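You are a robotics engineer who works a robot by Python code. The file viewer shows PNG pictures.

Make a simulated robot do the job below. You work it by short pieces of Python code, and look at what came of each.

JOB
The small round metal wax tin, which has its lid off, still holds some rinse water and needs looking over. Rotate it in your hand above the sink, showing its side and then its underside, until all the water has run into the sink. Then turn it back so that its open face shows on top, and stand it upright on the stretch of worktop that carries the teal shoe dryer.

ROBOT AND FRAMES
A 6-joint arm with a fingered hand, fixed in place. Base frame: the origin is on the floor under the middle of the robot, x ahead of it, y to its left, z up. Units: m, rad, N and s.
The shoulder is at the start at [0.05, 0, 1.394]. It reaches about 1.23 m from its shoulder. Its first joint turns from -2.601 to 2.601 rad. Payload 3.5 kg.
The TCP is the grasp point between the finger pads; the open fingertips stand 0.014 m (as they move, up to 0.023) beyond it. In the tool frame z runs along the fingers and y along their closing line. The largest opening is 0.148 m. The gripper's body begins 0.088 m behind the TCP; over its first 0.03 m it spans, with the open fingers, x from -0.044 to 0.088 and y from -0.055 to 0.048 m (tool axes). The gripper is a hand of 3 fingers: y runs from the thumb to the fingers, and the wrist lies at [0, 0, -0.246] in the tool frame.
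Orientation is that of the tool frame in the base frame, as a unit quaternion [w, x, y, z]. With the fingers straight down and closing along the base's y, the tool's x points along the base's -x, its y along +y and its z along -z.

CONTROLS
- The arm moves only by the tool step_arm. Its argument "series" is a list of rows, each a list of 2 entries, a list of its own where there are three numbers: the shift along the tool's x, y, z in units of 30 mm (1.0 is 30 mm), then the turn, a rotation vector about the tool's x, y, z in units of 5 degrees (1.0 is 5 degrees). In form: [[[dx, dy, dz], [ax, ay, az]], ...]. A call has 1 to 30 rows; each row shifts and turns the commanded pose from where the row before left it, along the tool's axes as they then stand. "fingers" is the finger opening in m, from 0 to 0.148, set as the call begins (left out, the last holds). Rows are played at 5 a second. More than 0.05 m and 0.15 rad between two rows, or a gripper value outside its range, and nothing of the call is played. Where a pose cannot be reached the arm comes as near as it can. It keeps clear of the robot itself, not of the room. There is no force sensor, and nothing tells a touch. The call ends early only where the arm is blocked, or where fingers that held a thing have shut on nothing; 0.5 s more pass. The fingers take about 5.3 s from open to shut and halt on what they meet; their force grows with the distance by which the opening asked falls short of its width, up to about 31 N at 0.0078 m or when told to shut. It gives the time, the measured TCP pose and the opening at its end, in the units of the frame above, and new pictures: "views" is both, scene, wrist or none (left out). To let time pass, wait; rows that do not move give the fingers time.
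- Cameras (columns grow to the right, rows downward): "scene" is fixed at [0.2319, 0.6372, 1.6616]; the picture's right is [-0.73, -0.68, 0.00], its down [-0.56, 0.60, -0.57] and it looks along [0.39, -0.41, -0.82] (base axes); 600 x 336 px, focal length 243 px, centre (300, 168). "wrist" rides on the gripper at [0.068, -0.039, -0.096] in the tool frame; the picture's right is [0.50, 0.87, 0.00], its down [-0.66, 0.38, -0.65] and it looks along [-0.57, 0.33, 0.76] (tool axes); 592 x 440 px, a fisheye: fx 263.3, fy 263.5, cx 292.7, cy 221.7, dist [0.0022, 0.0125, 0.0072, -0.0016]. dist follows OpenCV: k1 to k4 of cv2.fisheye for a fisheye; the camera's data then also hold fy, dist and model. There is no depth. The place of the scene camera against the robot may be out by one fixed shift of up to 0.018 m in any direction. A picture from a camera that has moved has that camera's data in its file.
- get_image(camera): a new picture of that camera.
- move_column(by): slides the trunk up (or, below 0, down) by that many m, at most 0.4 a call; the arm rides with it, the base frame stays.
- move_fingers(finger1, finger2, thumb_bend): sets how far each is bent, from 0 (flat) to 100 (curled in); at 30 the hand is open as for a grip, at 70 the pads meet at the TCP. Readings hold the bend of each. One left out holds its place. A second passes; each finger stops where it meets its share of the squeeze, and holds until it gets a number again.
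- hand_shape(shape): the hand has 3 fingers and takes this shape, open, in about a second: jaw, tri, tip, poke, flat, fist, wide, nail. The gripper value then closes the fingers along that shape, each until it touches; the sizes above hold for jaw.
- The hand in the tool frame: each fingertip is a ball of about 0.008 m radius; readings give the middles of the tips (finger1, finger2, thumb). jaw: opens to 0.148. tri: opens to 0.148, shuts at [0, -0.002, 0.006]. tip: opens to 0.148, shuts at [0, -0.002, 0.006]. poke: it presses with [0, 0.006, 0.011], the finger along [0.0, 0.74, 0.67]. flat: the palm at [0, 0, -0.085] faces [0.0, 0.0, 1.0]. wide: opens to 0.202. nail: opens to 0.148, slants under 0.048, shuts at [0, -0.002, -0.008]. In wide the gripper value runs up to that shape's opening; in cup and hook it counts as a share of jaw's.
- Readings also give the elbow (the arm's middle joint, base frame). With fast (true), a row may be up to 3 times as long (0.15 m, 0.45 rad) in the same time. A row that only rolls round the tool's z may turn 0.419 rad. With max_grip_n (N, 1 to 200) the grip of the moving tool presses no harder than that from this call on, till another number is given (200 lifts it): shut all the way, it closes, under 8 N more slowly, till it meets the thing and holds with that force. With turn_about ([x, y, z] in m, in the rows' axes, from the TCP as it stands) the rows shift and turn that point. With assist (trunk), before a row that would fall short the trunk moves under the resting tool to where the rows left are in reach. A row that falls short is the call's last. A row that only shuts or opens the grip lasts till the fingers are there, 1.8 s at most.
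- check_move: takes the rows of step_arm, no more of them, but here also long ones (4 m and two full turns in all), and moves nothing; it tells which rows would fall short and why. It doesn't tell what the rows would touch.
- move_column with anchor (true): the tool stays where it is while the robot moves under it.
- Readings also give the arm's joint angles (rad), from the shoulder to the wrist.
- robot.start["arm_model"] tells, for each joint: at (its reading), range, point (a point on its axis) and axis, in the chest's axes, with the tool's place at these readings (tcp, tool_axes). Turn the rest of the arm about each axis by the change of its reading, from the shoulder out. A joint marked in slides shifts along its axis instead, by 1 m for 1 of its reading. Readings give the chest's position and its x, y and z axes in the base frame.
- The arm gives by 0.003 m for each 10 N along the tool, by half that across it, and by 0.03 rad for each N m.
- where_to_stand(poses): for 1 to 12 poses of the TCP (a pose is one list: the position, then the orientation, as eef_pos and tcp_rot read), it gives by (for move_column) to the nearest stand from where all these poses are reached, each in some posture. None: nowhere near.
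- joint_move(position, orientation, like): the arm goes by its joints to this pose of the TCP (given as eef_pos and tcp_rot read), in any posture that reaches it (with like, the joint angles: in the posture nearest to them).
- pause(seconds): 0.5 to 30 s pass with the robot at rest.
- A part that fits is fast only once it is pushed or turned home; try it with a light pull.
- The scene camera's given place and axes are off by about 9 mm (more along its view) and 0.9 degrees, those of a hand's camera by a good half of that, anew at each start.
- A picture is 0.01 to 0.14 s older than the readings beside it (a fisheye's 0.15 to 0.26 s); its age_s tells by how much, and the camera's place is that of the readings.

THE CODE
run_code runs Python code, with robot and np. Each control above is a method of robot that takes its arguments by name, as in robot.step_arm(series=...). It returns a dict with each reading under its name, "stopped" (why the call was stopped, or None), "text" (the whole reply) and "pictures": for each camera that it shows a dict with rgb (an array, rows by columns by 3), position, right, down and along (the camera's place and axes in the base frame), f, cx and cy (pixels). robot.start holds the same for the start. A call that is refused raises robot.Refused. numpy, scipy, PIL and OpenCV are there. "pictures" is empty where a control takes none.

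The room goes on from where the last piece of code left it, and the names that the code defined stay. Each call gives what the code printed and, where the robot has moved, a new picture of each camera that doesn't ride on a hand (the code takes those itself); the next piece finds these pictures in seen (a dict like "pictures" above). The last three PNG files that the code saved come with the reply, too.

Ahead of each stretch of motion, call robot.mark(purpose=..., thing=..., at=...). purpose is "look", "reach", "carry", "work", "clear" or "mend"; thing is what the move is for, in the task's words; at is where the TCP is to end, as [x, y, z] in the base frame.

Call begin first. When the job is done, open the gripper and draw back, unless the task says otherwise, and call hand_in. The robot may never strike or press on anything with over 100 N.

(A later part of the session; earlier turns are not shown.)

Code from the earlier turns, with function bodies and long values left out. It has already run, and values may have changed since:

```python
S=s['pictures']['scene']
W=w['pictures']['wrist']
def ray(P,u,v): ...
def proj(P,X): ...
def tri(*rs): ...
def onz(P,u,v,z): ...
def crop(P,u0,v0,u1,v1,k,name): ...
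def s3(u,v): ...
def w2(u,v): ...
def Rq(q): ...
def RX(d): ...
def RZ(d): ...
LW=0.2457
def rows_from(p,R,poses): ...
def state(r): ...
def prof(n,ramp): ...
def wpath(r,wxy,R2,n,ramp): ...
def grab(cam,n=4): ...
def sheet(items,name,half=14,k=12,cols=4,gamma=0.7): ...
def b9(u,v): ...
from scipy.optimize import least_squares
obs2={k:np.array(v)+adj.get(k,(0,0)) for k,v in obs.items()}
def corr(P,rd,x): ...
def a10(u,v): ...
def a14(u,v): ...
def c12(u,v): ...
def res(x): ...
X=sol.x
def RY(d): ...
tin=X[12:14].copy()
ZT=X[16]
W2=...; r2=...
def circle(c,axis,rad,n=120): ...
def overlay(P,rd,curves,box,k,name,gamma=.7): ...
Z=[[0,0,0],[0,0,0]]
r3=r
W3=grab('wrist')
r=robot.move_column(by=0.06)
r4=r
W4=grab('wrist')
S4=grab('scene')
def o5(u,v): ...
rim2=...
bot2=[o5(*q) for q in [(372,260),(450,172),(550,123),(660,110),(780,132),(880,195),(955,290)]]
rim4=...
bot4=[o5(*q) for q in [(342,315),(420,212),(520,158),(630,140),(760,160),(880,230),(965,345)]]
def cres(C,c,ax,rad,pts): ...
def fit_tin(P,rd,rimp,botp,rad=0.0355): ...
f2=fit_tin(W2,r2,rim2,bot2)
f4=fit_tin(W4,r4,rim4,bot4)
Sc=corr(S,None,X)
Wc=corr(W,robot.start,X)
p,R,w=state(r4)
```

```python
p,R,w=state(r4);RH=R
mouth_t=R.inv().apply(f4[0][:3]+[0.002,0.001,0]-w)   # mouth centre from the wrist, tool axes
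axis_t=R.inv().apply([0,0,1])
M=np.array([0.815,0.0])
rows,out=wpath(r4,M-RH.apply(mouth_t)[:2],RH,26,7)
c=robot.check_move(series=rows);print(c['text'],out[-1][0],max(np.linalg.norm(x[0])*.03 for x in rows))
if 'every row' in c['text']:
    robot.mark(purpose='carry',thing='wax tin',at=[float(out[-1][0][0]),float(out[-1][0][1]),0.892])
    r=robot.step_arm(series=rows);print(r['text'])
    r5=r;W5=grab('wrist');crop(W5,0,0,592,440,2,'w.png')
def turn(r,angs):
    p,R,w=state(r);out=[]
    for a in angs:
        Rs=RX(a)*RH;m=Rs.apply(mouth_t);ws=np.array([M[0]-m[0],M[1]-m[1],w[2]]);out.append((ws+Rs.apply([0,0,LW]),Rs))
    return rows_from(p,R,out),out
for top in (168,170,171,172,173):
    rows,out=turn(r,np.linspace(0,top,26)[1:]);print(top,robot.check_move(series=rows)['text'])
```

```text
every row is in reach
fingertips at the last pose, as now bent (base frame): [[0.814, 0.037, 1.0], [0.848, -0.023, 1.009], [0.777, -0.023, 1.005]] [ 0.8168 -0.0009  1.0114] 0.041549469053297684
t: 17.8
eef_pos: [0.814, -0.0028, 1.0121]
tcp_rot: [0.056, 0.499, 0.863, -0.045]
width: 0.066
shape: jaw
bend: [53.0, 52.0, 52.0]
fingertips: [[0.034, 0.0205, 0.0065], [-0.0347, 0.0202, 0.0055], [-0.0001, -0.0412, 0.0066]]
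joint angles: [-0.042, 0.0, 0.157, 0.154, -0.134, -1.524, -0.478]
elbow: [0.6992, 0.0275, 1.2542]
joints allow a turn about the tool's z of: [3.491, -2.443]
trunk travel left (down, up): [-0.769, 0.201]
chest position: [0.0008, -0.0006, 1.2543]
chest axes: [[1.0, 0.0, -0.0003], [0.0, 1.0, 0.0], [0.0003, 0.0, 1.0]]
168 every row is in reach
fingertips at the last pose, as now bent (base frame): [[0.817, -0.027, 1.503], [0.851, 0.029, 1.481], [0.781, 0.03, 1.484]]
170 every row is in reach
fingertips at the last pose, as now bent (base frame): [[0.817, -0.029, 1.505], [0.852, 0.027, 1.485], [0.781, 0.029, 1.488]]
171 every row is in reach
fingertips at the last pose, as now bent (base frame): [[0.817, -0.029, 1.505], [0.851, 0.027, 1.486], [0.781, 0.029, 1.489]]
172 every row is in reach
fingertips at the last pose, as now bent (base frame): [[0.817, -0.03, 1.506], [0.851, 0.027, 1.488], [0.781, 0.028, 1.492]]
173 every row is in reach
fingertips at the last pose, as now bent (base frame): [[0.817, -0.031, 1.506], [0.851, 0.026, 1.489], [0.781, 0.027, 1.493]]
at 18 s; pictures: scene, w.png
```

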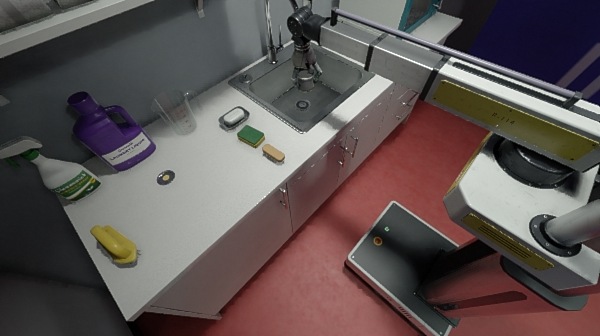

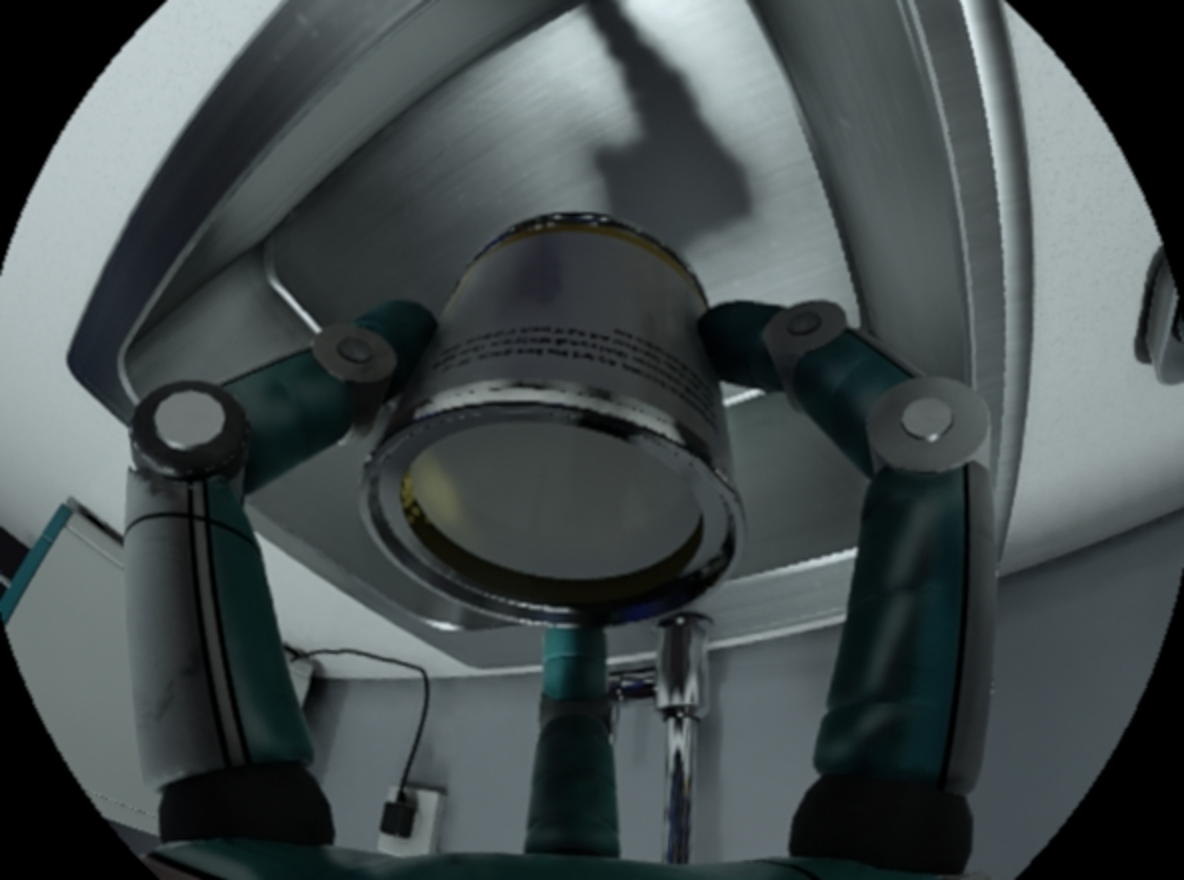

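```python
robot.mark(purpose='carry',thing='wax tin',at=[0.815,0.0,0.872])
r=robot.move_column(by=-0.14);print(r['eef_pos'],r['stopped'],r['width'])
rows,out=turn(r,100*prof(28,3))
c=robot.check_move(series=rows);print(c['text'],out[-1][0])
if 'every row' in c['text'] and not r['stopped']:
    robot.mark(purpose='work',thing='wax tin',at=[float(v) for v in out[-1][0]])
    r=robot.step_arm(series=rows,views='both');print(r['text'])
    r6=r;crop(r['pictures']['wrist'],0,0,592,440,2,'w0.png')
    W6=grab('wrist',2);S6=grab('scene',2);crop(W6,0,0,592,440,2,'w.png');crop(S6,200,0,420,150,6,'s.png')
```

```text
[0.8128, -0.0011, 0.8721] None 0.066
every row is in reach
fingertips at the last pose, as now bent (base frame): [[0.818, 0.034, 1.163], [0.852, 0.034, 1.103], [0.782, 0.038, 1.103]] [0.8168 0.03   1.1247]
t: 26.1
eef_pos: [0.8196, 0.0305, 1.1224]
tcp_rot: [-0.346, 0.365, 0.589, 0.632]
width: 0.0659
shape: jaw
bend: [53.0, 52.0, 51.0]
fingertips: [[0.034, 0.0205, 0.0065], [-0.0347, 0.0202, 0.0055], [-0.0004, -0.0417, 0.0062]]
joint angles: [0.279, 0.0, 0.175, 0.171, 1.609, -1.796, -0.51]
elbow: [0.709, -0.1917, 1.1143]
joints allow a turn about the tool's z of: [3.491, -2.443]
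trunk travel left (down, up): [-0.629, 0.341]
chest position: [0.0001, 0.0005, 1.1147]
chest axes: [[1.0, 0.0, -0.0003], [0.0, 1.0, 0.0], [0.0003, 0.0, 1.0]]
at 26 s; pictures: scene, w0.png, w.png, s.png
```

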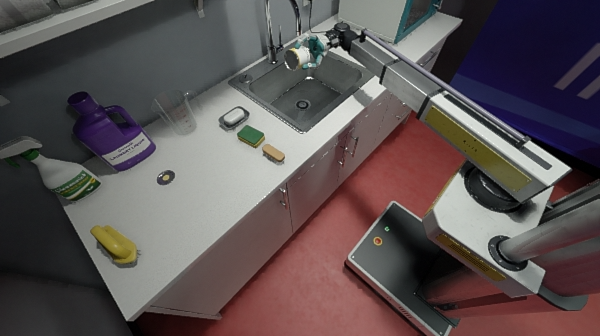

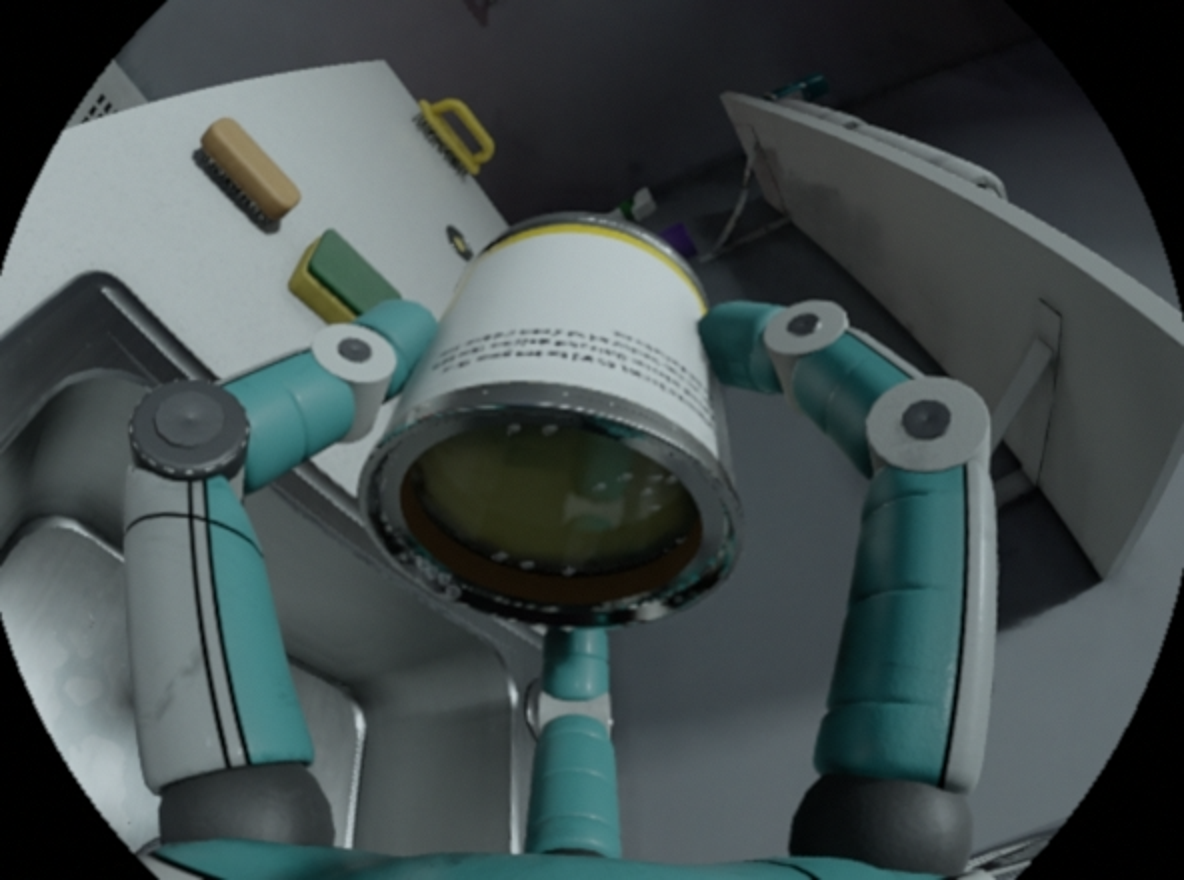

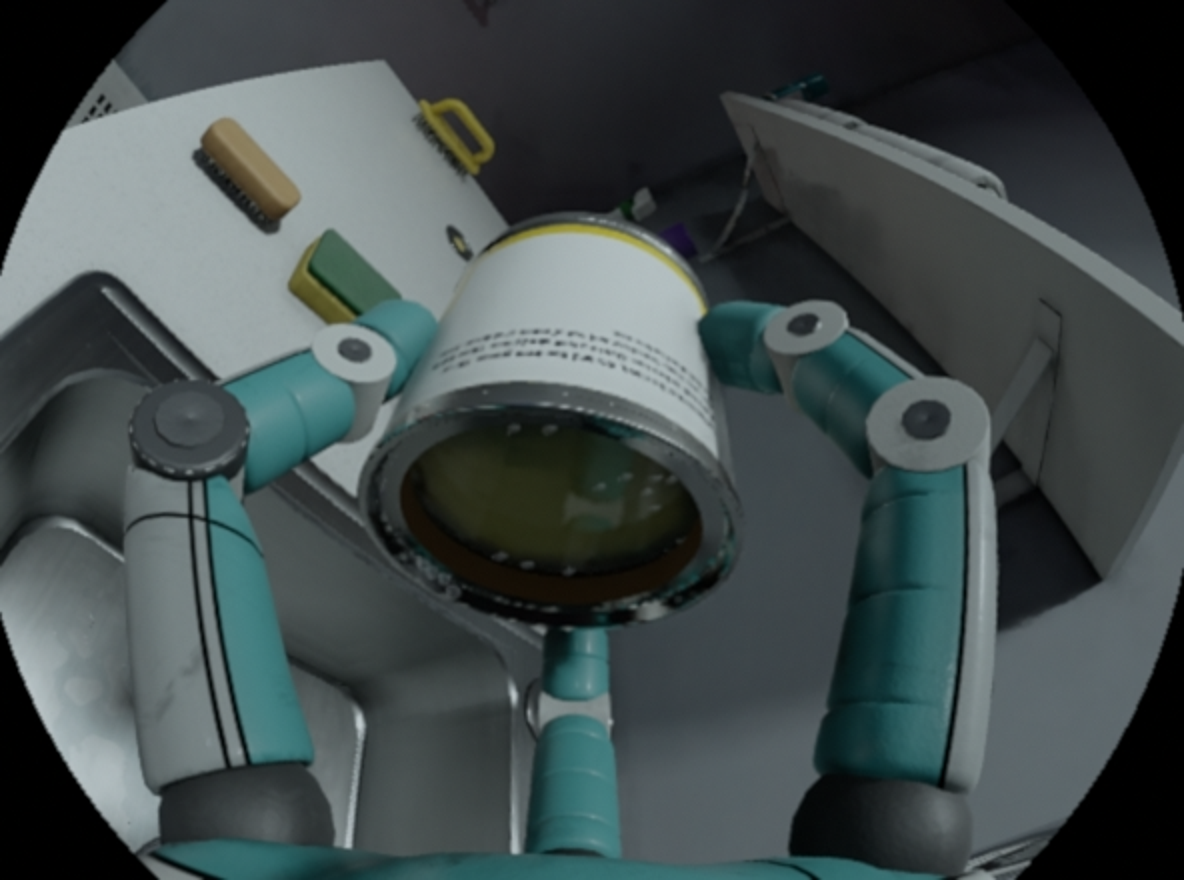

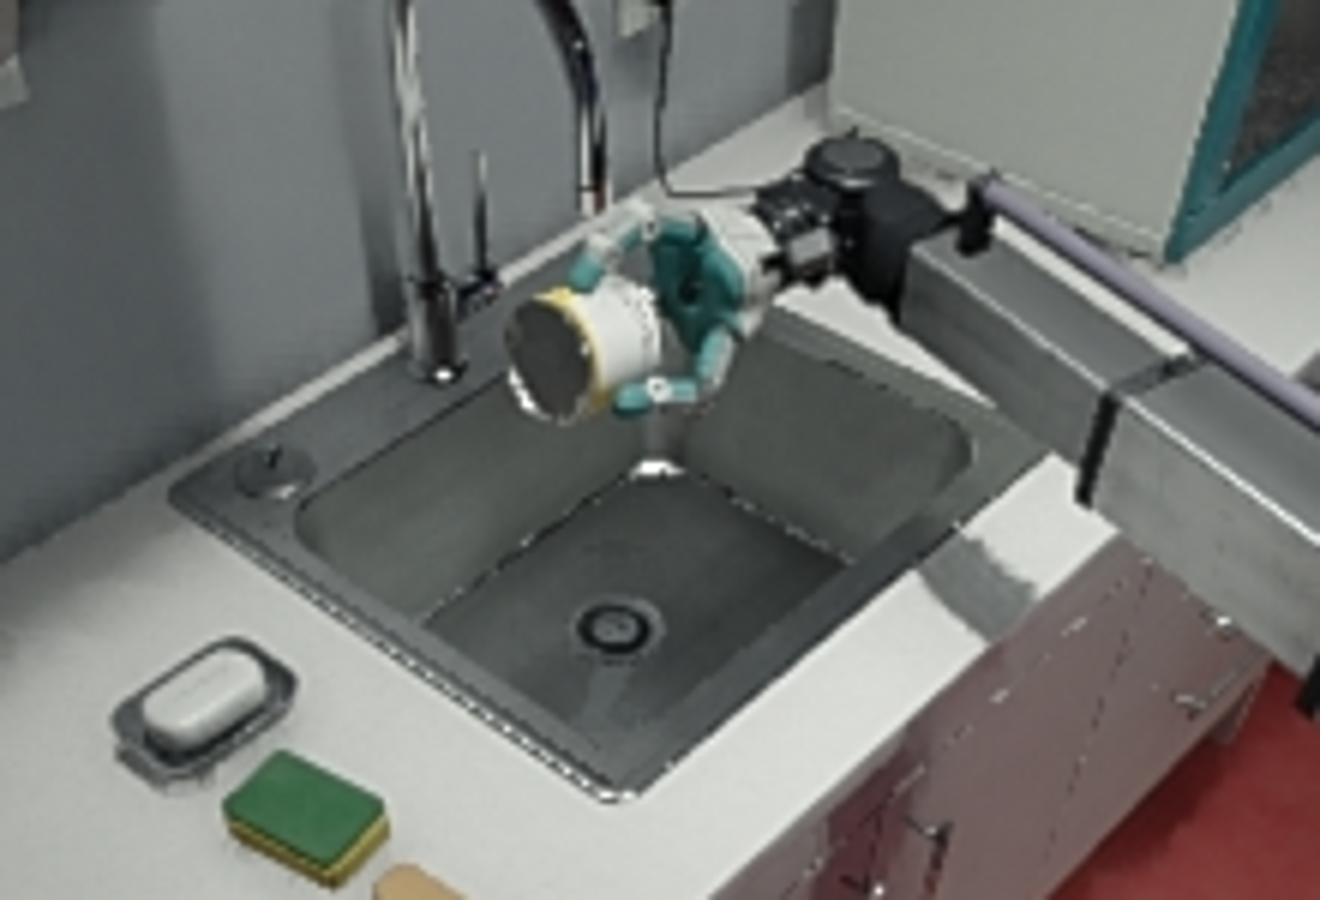

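```python
W6c=corr(W6,r6,X)
def flat(rr):
    o,d=rr;o=o*[1,0,1];d=d*[1,0,1];return o,d/np.linalg.norm(d)
sh=tri(flat(ray(Sc,*s3(230,88))),flat(ray(W6c,*w2(1000,222))))[0];print('shelf front edge',sh)
rows,out=turn(r6,100+171.5*0+71.5*prof(15,3))
rows+= [Z]*5
c=robot.check_move(series=rows);print(c['text'],out[-1][0])
if 'every row' in c['text'] and sh[0]>0.93:
    robot.mark(purpose='work',thing='wax tin',at=[float(v) for v in out[-1][0]])
    r=robot.step_arm(series=rows);print(r['text'])
    r7=r;print('tilt',np.degrees(np.arccos(Rq(r['tcp_rot']).apply(axis_t)[2])))
    W7=grab('wrist',2);S7=grab('scene',2);overlay(W7,r7,[],(0,0,592,440),2,'w.png');crop(S7,200,0,420,150,6,'s.png')
```

```text
shelf front edge [0.9591 0.     1.3868]
every row is in reach
fingertips at the last pose, as now bent (base frame): [[0.815, -0.032, 1.366], [0.849, 0.025, 1.348], [0.778, 0.026, 1.351]] [0.8168 0.0054 1.3483]
t: 30.1
eef_pos: [0.8153, 0.003, 1.3501]
tcp_rot: [-0.496, 0.092, 0.11, 0.857]
width: 0.066
shape: jaw
bend: [53.0, 52.0, 51.0]
fingertips: [[0.0345, 0.0204, 0.0051], [-0.0347, 0.0202, 0.0055], [-0.0004, -0.0417, 0.0062]]
joint angles: [0.086, 0.0, 0.159, 0.157, 2.855, -1.545, -0.433]
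elbow: [0.7014, -0.0572, 1.1135]
joints allow a turn about the tool's z of: [3.316, -2.443]
trunk travel left (down, up): [-0.629, 0.341]
chest position: [0.0001, 0.0005, 1.1152]
chest axes: [[1.0, 0.0, -0.0003], [0.0, 1.0, 0.0], [0.0003, 0.0, 1.0]]
tilt 171.55369341509132
at 30 s; pictures: scene, w.png, s.png
```

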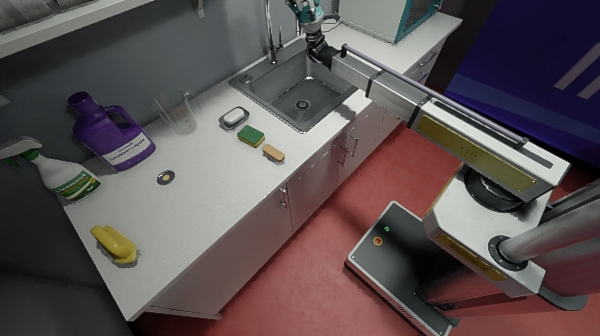

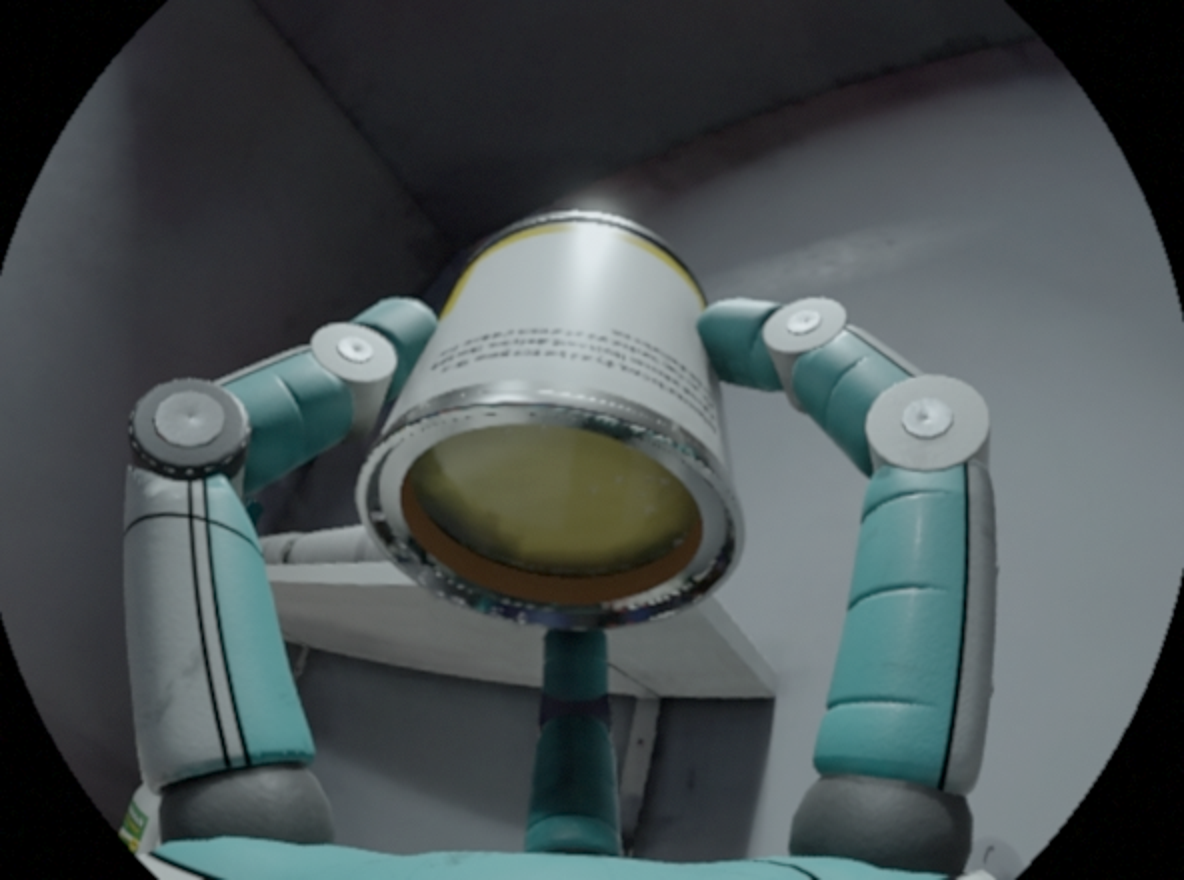

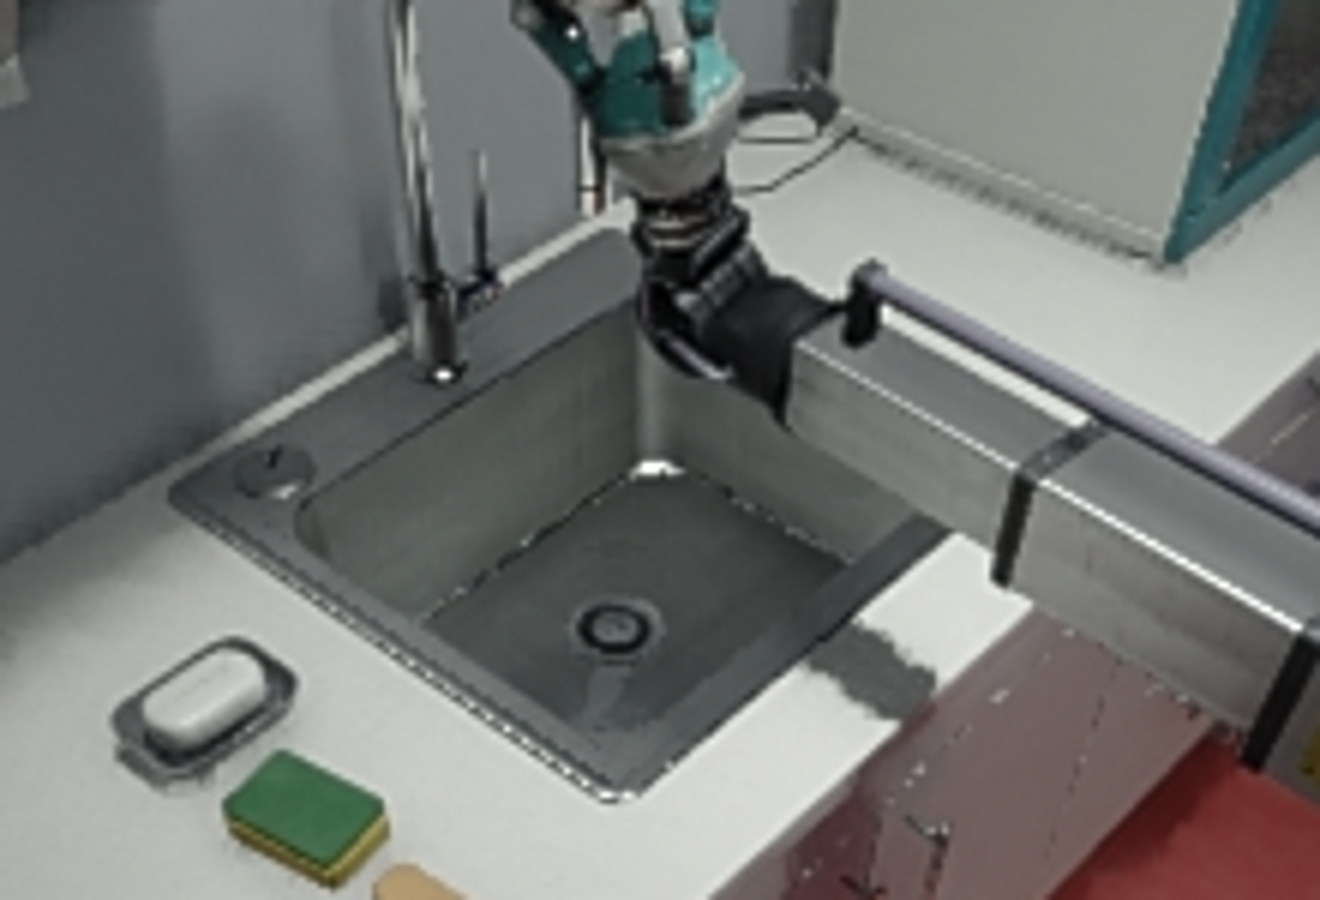

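```python
for uv in [(868,600),(1022,500),(1140,400),(1183,265)]:
    o,d=ray(Sc,*s3(*uv));print('seam',o+d*(0.60-o[0])/d[0])
W5c=corr(W5,r5,X)
print('dryer corner',onz(W5c,*w2(68,500),ZT+.008),tri(ray(W5c,*w2(66,503)),ray(Sc,290+738/7-.5,307/7-.5)))
def turn2(r,angs,Ms):
    p,R,w=state(r);out=[]
    for a,Mm in zip(angs,Ms):
        Rs=RX(a)*RH;m=Rs.apply(mouth_t);ws=np.array([Mm[0]-m[0],Mm[1]-m[1],w[2]]);out.append((ws+Rs.apply([0,0,LW]),Rs))
    return rows_from(p,R,out),out
s=prof(25,3);M2=np.array([0.81,-0.19])
rows,out=turn2(r7,171.5*(1-s),[M+(M2-M)*t for t in s])
print(robot.check_move(series=rows)['text'],max(np.linalg.norm(x[0])*.03 for x in rows),max(np.linalg.norm(x[1])*5 for x in rows))
for p,R in out[::2]: print(p,p-R.apply([0,0,LW]),p+R.apply([.068,-.039,-.096]))
```

```text
seam [0.6    0.3352 0.6643]
seam [ 0.6    -0.0731  0.4841]
seam [ 0.6    -0.522   0.3969]
seam [ 0.6    -0.4784  0.7936]
dryer corner [ 0.729  -0.6555  0.9139] (array([ 0.7302, -0.6272,  0.926 ]), [0.0008471688364748528, 0.0008471688364748787])
every row is in reach
fingertips at the last pose, as now bent (base frame): [[0.811, -0.152, 0.86], [0.845, -0.211, 0.869], [0.774, -0.212, 0.866]] 0.03433902608891629 7.795454545454571
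[0.8168 0.0049 1.3491] [ 0.8043 -0.0672  1.1145] [ 0.7444 -0.0602  1.2724]
[ 0.8165 -0.0016  1.3312] [ 0.804  -0.1168  1.1145] [ 0.7441 -0.0801  1.2682]
[ 0.816  -0.0118  1.2923] [ 0.8035 -0.1809  1.1145] [ 0.7436 -0.1042  1.2527]
[ 0.8156 -0.0232  1.2403] [ 0.8031 -0.2339  1.1145] [ 0.7432 -0.123   1.227 ]
[ 0.8151 -0.0365  1.179 ] [ 0.8026 -0.2733  1.1145] [ 0.7427 -0.1361  1.193 ]
[ 0.8147 -0.0518  1.113 ] [ 0.8022 -0.2972  1.1145] [ 0.7423 -0.144   1.1533]
[ 0.8142 -0.0694  1.0471] [ 0.8017 -0.3054  1.1145] [ 0.7418 -0.1474  1.1107]
[ 0.8137 -0.0892  0.9862] [ 0.8013 -0.2983  1.1145] [ 0.7414 -0.1472  1.0684]
[ 0.8133 -0.111   0.9347] [ 0.8008 -0.2779  1.1145] [ 0.7409 -0.1448  1.0294]
[ 0.8128 -0.1344  0.8964] [ 0.8004 -0.2469  1.1145] [ 0.7405 -0.1415  0.9968]
[ 0.8124 -0.1591  0.8742] [ 0.7999 -0.2089  1.1145] [ 0.74   -0.139   0.9728]
[ 0.8119 -0.1832  0.8695] [ 0.7995 -0.1699  1.1145] [ 0.7396 -0.1386  0.9596]
[ 0.8118 -0.1909  0.8714] [ 0.7993 -0.1576  1.1145] [ 0.7394 -0.139   0.9576]
at 30 s; pictures: scene
```

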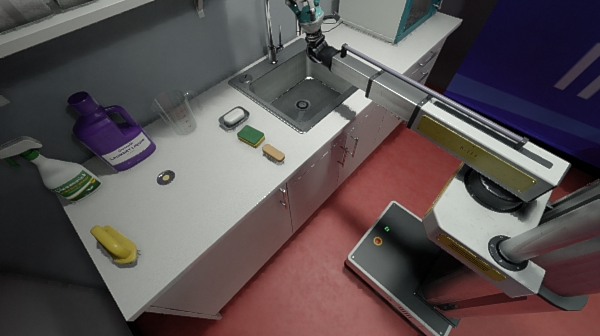

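```python
robot.mark(purpose='work',thing='wax tin',at=[float(v) for v in out[-1][0]])
r=robot.step_arm(series=rows);print(r['text'])
if not r['stopped']:
    robot.mark(purpose='carry',thing='wax tin',at=[0.71,-0.545,0.944])
    r=robot.move_column(by=0.98-r['eef_pos'][2]);print(r['text'])
r8=r;W8=grab('wrist',3);S8=grab('scene',3);overlay(W8,r8,[],(0,0,592,440),2,'w.png');overlay(W8,r8,[],(160,80,400,320),5,'a.png');overlay(W8,r8,[],(0,180,200,400),5,'b.png')
```

```text
t: 35.6
eef_pos: [0.8112, -0.1903, 0.8715]
tcp_rot: [0.057, 0.501, 0.862, -0.047]
width: 0.066
shape: jaw
bend: [53.0, 53.0, 52.0]
fingertips: [[0.0338, 0.0192, 0.0063], [-0.0347, 0.0202, 0.0055], [-0.0004, -0.0417, 0.0062]]
joint angles: [0.208, 0.0, 0.162, 0.161, -0.127, -1.492, -0.721]
elbow: [0.6991, -0.1353, 1.1176]
joints allow a turn about the tool's z of: [3.665, -2.269]
trunk travel left (down, up): [-0.629, 0.341]
chest position: [0.0001, 0.0006, 1.1152]
chest axes: [[1.0, 0.0, -0.0003], [0.0, 1.0, -0.0001], [0.0003, 0.0001, 1.0]]
t: 37.3
eef_pos: [0.8113, -0.19, 0.9796]
tcp_rot: [0.056, 0.501, 0.862, -0.047]
width: 0.066
shape: jaw
bend: [53.0, 53.0, 52.0]
fingertips: [[0.0338, 0.0192, 0.0063], [-0.0347, 0.0202, 0.0055], [-0.0004, -0.0417, 0.0062]]
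joint angles: [0.206, 0.0, 0.162, 0.161, -0.126, -1.492, -0.721]
elbow: [0.7012, -0.1345, 1.2272]
trunk travel left (down, up): [-0.737, 0.233]
chest position: [0.0011, 0.0007, 1.223]
chest axes: [[1.0, 0.0, -0.0004], [0.0, 1.0, 0.0], [0.0004, 0.0, 1.0]]
at 37 s; pictures: scene, w.png, a.png, b.png
```

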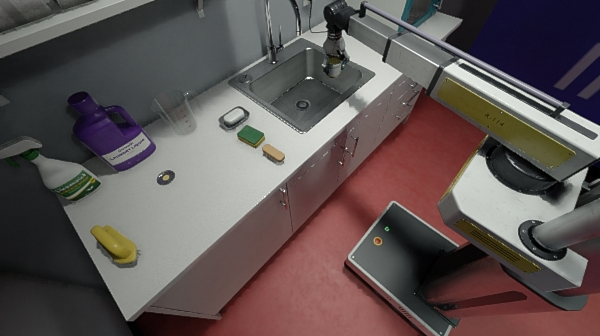

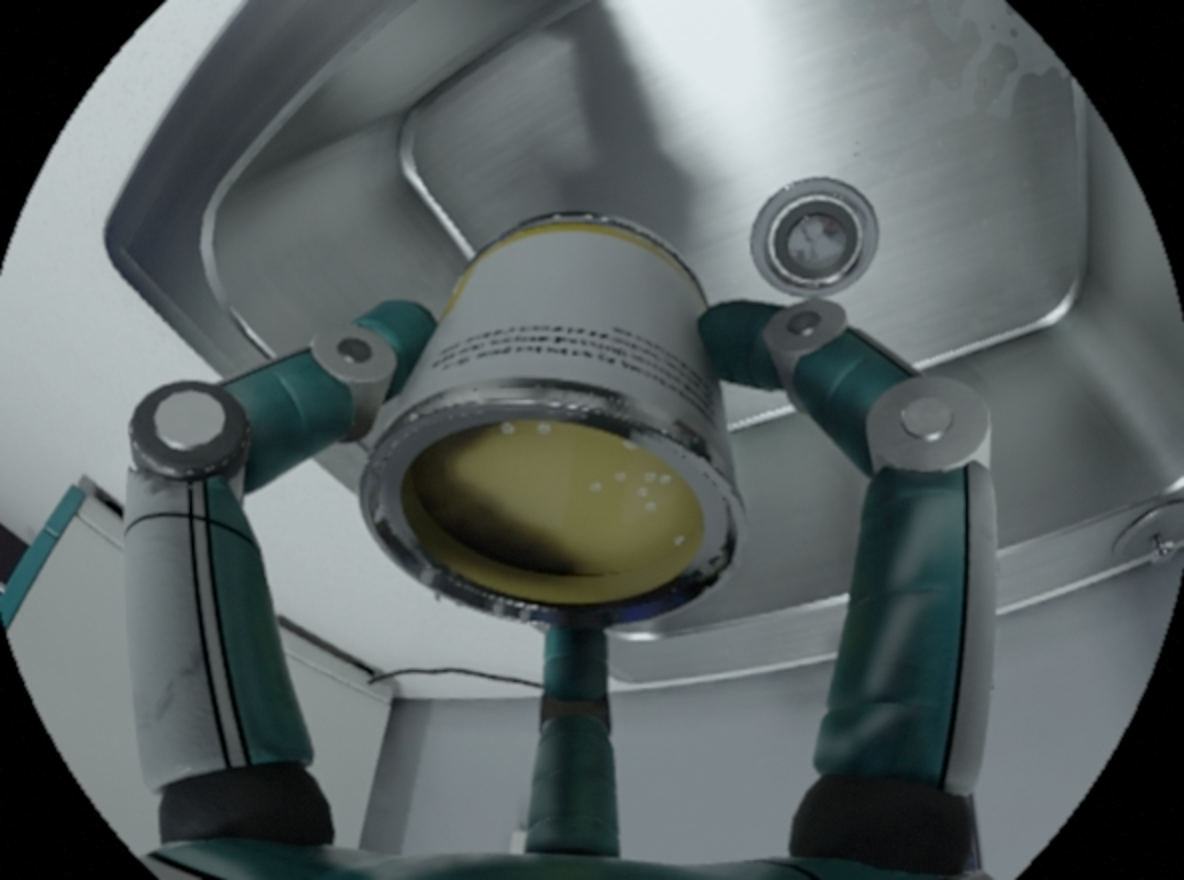

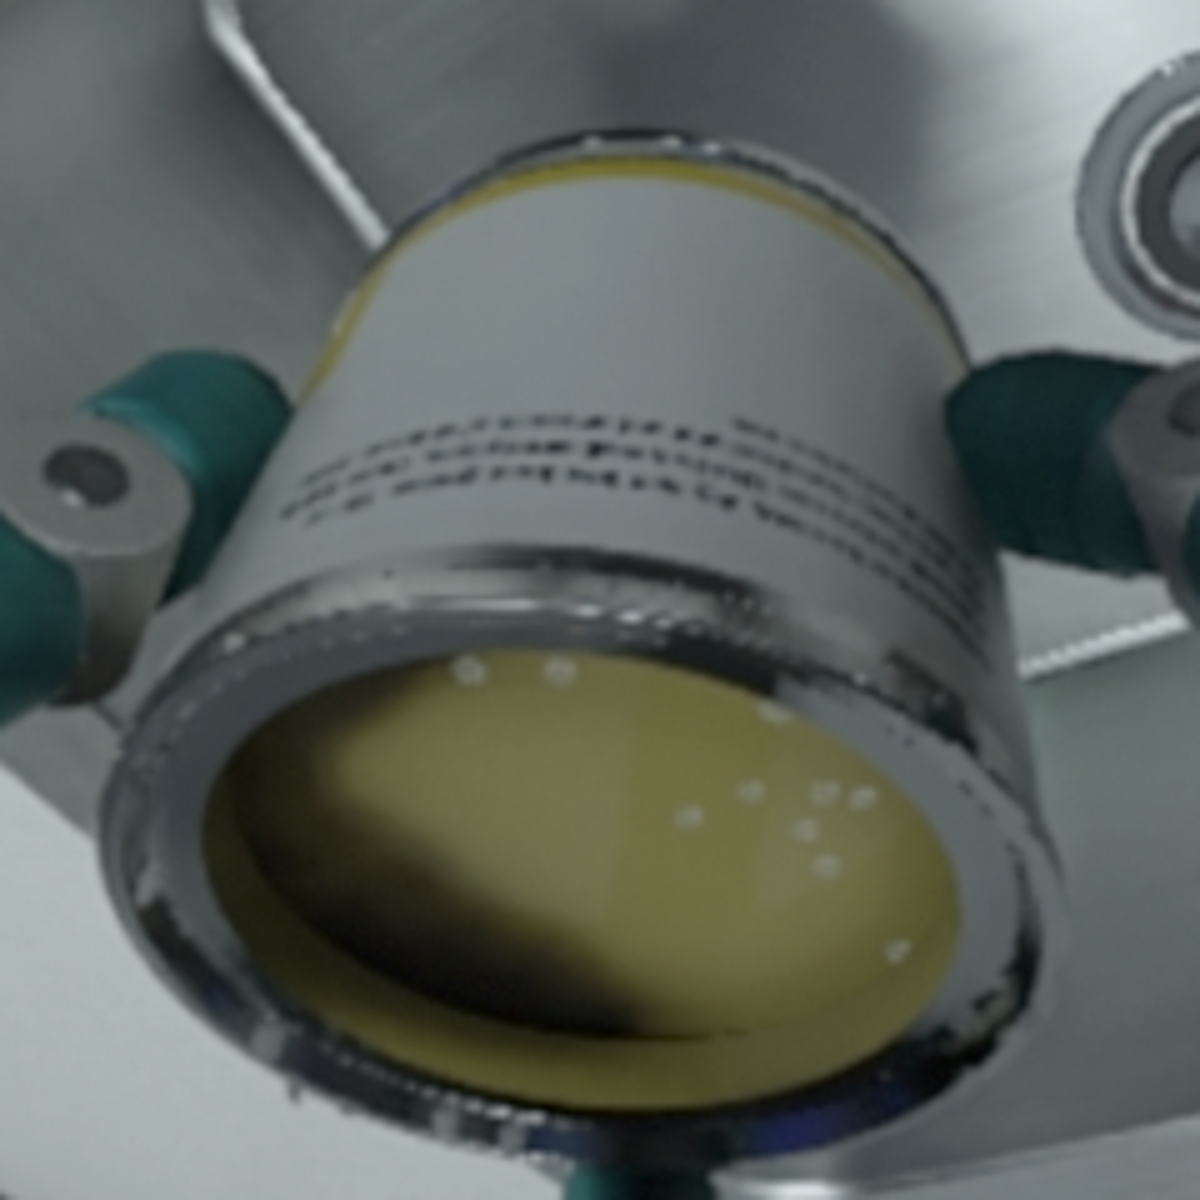

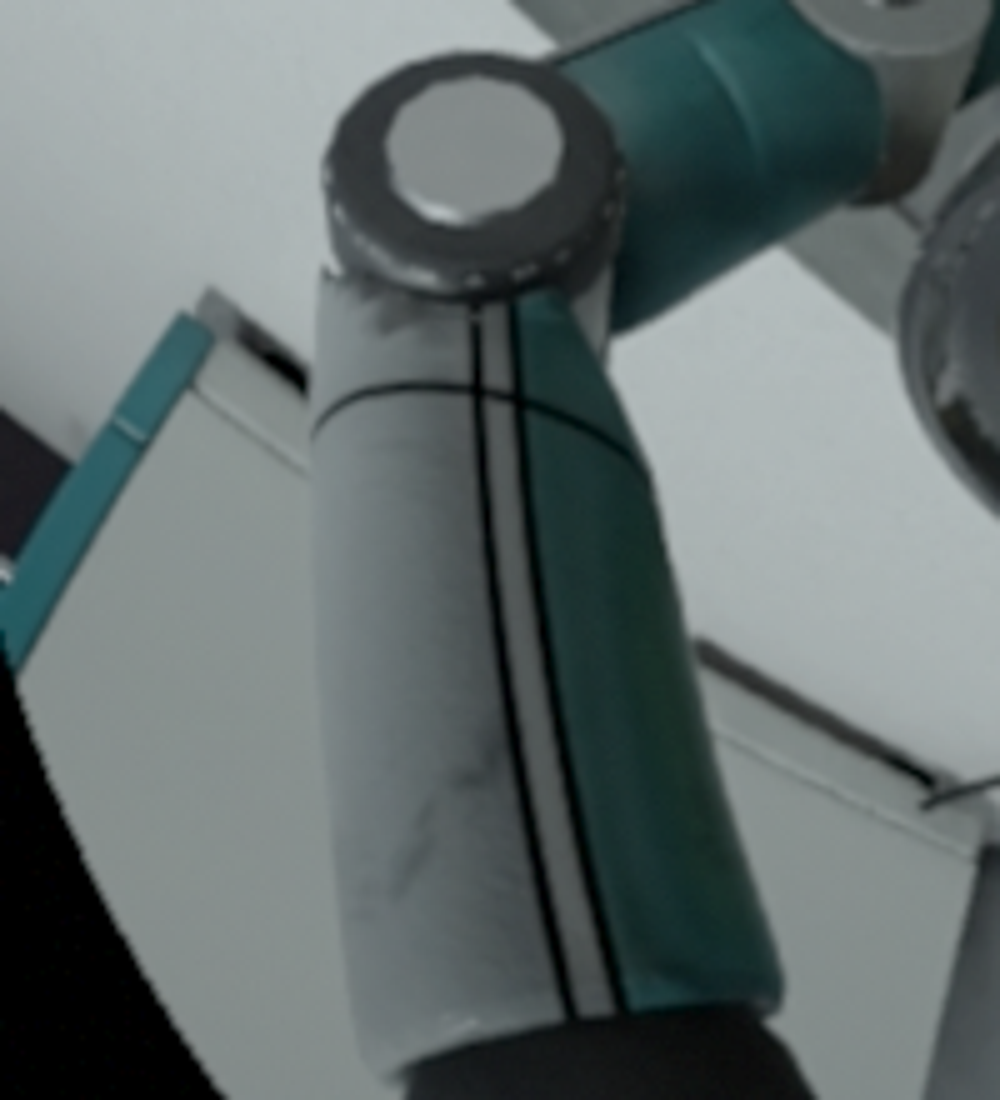

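```python
W8c=corr(W8,r8,X)
print('dryer corner',tri(ray(W8c,184/5-.4,180+311/5-.4),ray(W5c,*w2(62,506)),ray(Sc,290+741/7-.5,309/7-.5)))
print('cord inlet',tri(ray(W8c,925/5-.4,180+805/5-.4),ray(Sc,290+365/7-.5,152/7-.5)))
print('sink FR',tri(ray(W8c,*w2(105,243)),ray(Wc,*obs2[('sinkFR','W')]),ray(Sc,*obs2[('sinkFR','S')])))
print('drain',tri(ray(W8c,*w2(815,238)),ray(Wc,*obs2[('drain','W')]),ray(Sc,*obs2[('drain','S')])))
```

```text
dryer corner (array([ 0.7272, -0.6238,  0.9291]), [0.0019269115009112568, 0.0027887433253033244, 0.0011033927919269968])
cord inlet (array([ 1.0807, -0.619 ,  0.9327]), [0.0028199844564614973, 0.002819984456461395])
sink FR (array([ 0.6749, -0.3597,  0.9101]), [0.0007340758976125317, 0.0008073919874672915, 0.0009225976126624855])
drain (array([ 0.9236, -0.1013,  0.7377]), [0.0033595199709657493, 0.0024414139788341825, 0.0011021425646456661])
at 37 s; pictures: none, as the robot has not moved
```

```python
PL=np.array([0.70,-0.53])
rows,out=wpath(r8,PL-RH.apply(mouth_t)[:2],RH,12,3)
c=robot.check_move(series=rows);print(c['text'],max(np.linalg.norm(x[0])*.03 for x in rows))
if 'every row' in c['text']:
    robot.mark(purpose='carry',thing='wax tin',at=[0.702,-0.531,0.944])
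    r=robot.step_arm(series=rows);print(r['eef_pos'],r['stopped'],r['chest position'])
    if not r['stopped']:
        r=robot.move_column(by=0.9443-(r['eef_pos'][2]+r8['eef_pos'][2])/2);print(r['text'])
r9=r;W9=grab('wrist',3);S9=grab('scene',3);overlay(W9,r9,[],(0,0,592,440),2,'w.png');overlay(W9,r9,[],(160,80,400,320),5,'a.png');crop(S9,320,0,470,100,8,'s.png')
```

```text
every row is in reach
fingertips at the last pose, as now bent (base frame): [[0.701, -0.494, 0.967], [0.736, -0.552, 0.977], [0.665, -0.553, 0.973]] 0.039784182881513204
[0.7016, -0.5311, 0.979] None [0.001, 0.0005, 1.2231]
t: 41.1
eef_pos: [0.6999, -0.5307, 0.9476]
tcp_rot: [0.059, 0.5, 0.863, -0.049]
width: 0.0666
shape: jaw
bend: [54.0, 52.0, 51.0]
fingertips: [[0.032, 0.0199, 0.0041], [-0.0373, 0.0198, 0.0054], [0.0001, -0.041, 0.0056]]
joint angles: [0.661, 0.0, 0.185, 0.183, -0.08, -1.442, -1.178]
elbow: [0.6097, -0.4338, 1.1878]
trunk travel left (down, up): [-0.702, 0.268]
chest position: [-0.0012, -0.0004, 1.1877]
chest axes: [[1.0, 0.0001, 0.0016], [-0.0001, 1.0, -0.0013], [-0.0016, 0.0013, 1.0]]
at 41 s; pictures: scene, w.png, a.png, s.png
```

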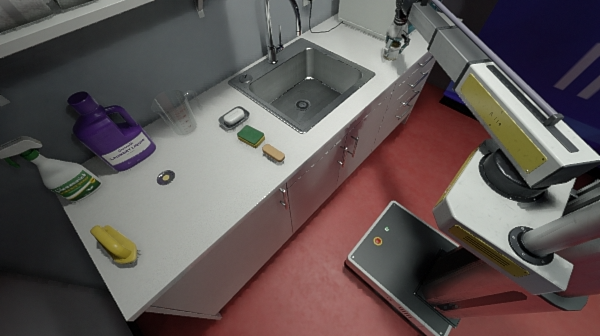

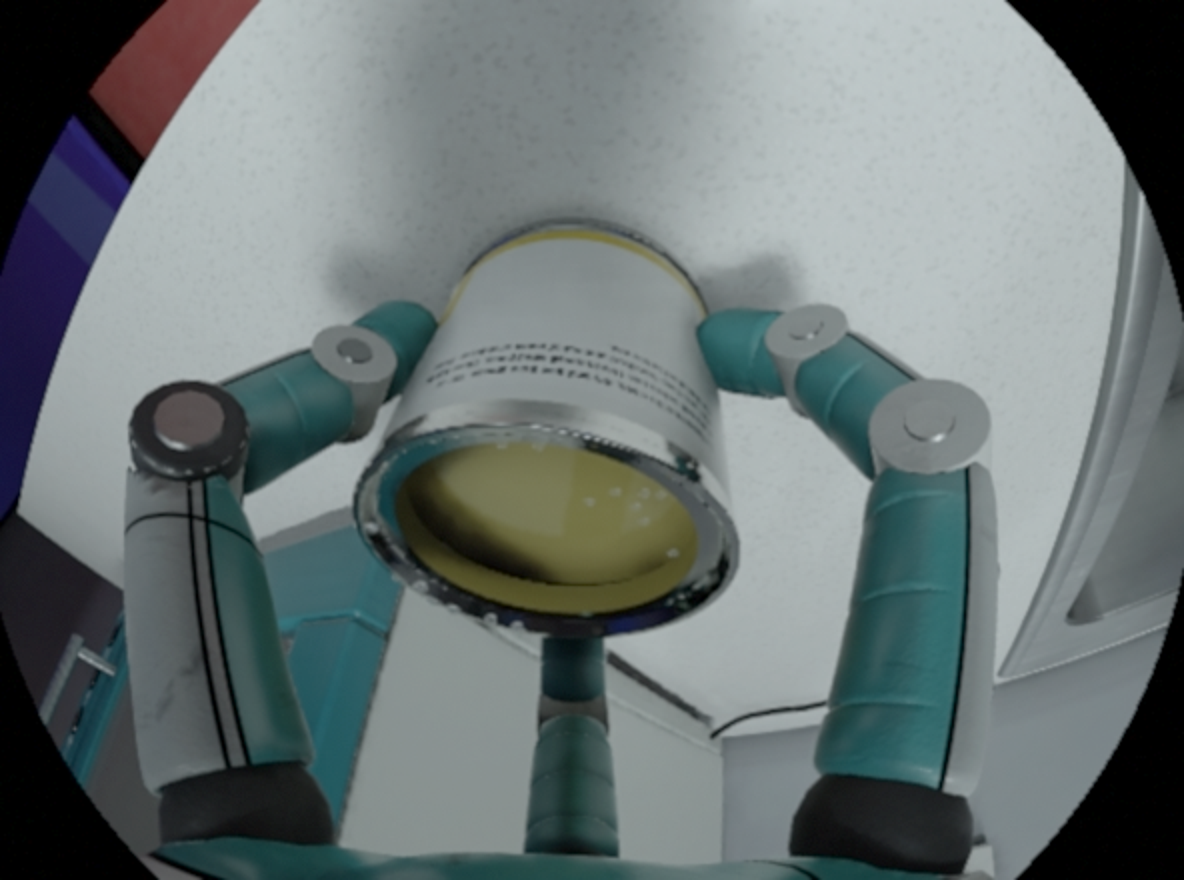

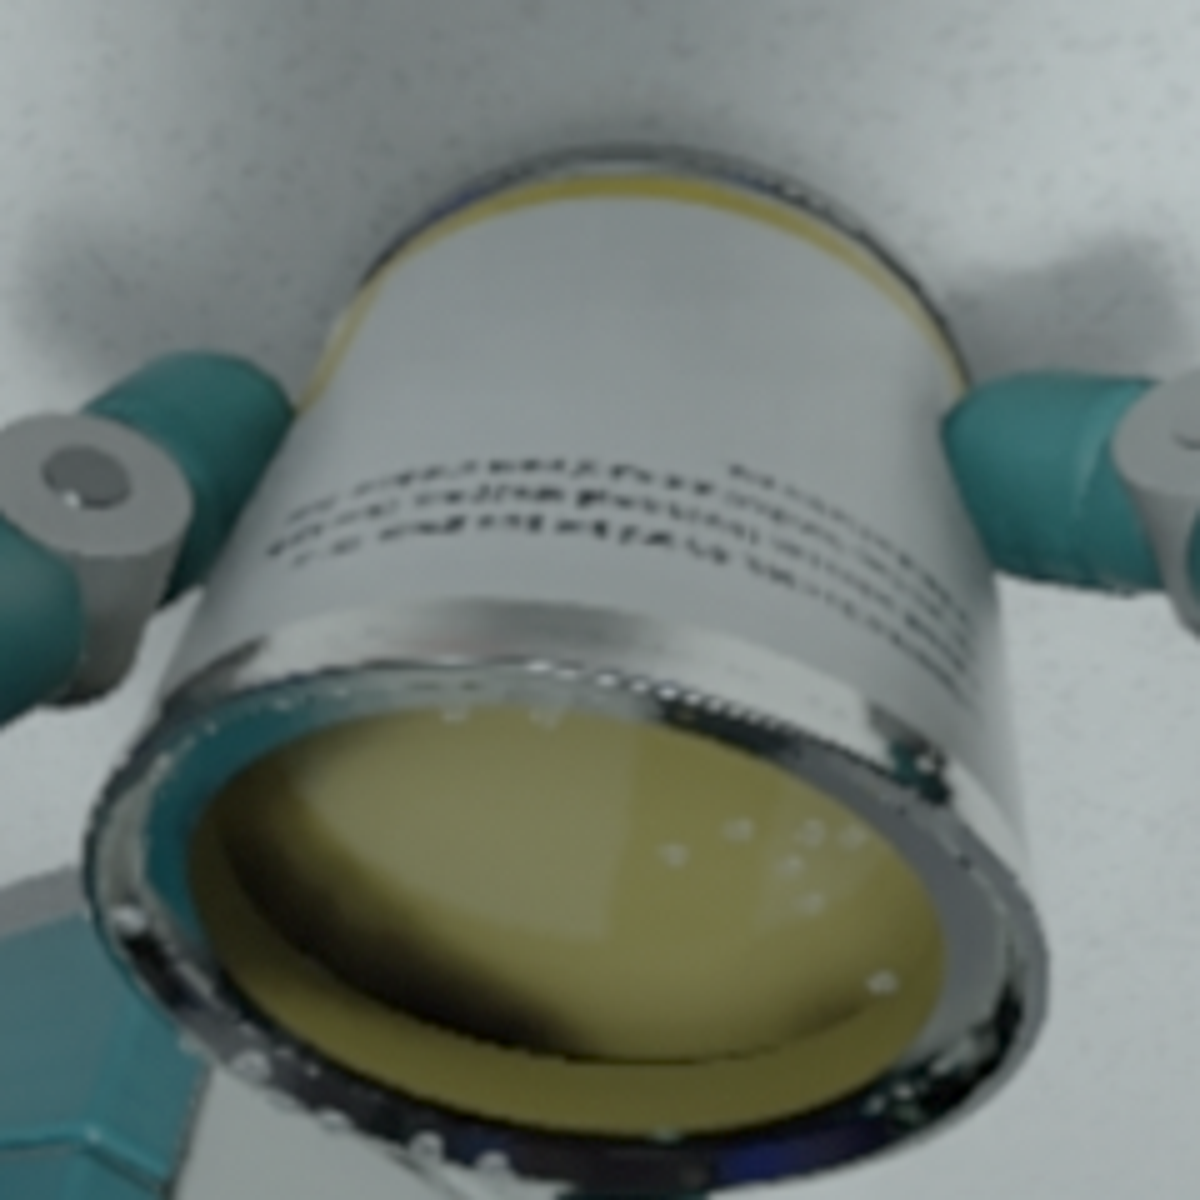

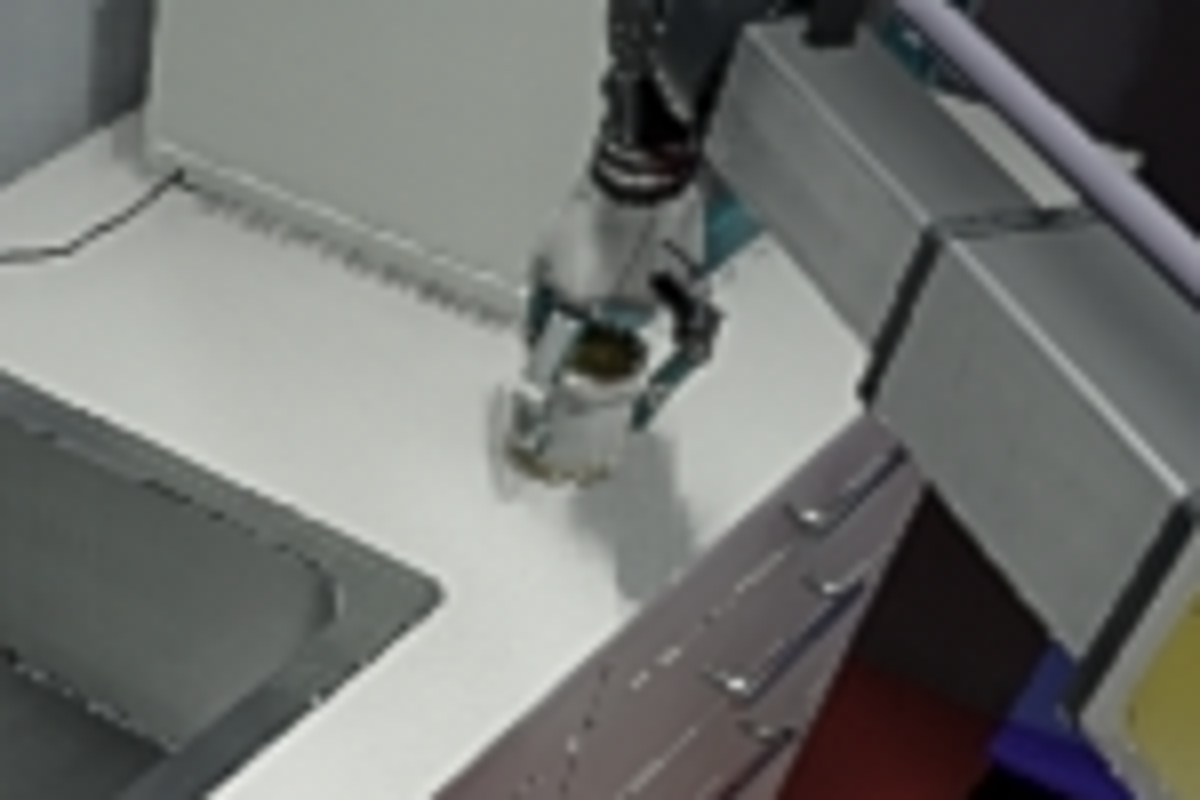

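```python
robot.mark(purpose='clear',thing='wax tin',at=[0.70,-0.531,1.105])
r=robot.step_arm(series=[Z],fingers=0.11);print(r['text'])
if r['width']>0.098:
    r=robot.move_column(by=0.16);print(r['text'])
r10=r;W10=grab('wrist',3);S10=grab('scene',3);overlay(W10,r10,[],(0,0,592,440),2,'w.png');crop(S10,320,0,470,100,8,'a.png');crop(S10,0,0,600,336,3,'s.png')
```

```text
t: 42.9
eef_pos: [0.7013, -0.5313, 0.9436]
tcp_rot: [0.058, 0.501, 0.862, -0.048]
width: 0.1084
shape: jaw
bend: [40.0, 40.0, 41.0]
fingertips: [[0.0542, 0.0316, 0.0059], [-0.0546, 0.0322, 0.006], [-0.0005, -0.063, 0.006]]
joint angles: [0.661, 0.0, 0.185, 0.183, -0.079, -1.445, -1.176]
elbow: [0.6099, -0.4404, 1.1862]
joints allow a turn about the tool's z of: [4.189, -1.745]
trunk travel left (down, up): [-0.702, 0.268]
chest position: [0.0006, 0.0007, 1.1869]
chest axes: [[1.0, -0.0001, 0.0], [0.0001, 1.0, 0.0], [0.0, 0.0, 1.0]]
t: 45.0
eef_pos: [0.7006, -0.5329, 1.1046]
tcp_rot: [0.057, 0.501, 0.862, -0.048]
width: 0.1088
shape: jaw
bend: [40.0, 40.0, 41.0]
fingertips: [[0.0542, 0.0316, 0.0059], [-0.0546, 0.0322, 0.006], [-0.0005, -0.063, 0.006]]
joint angles: [0.663, 0.0, 0.185, 0.183, -0.079, -1.445, -1.176]
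elbow: [0.6107, -0.438, 1.3477]
trunk travel left (down, up): [-0.862, 0.108]
chest position: [0.0001, 0.0, 1.3481]
chest axes: [[1.0, 0.0, 0.0001], [0.0, 1.0, 0.0], [-0.0001, 0.0, 1.0]]
at 45 s; pictures: scene, w.png, a.png, s.png
```

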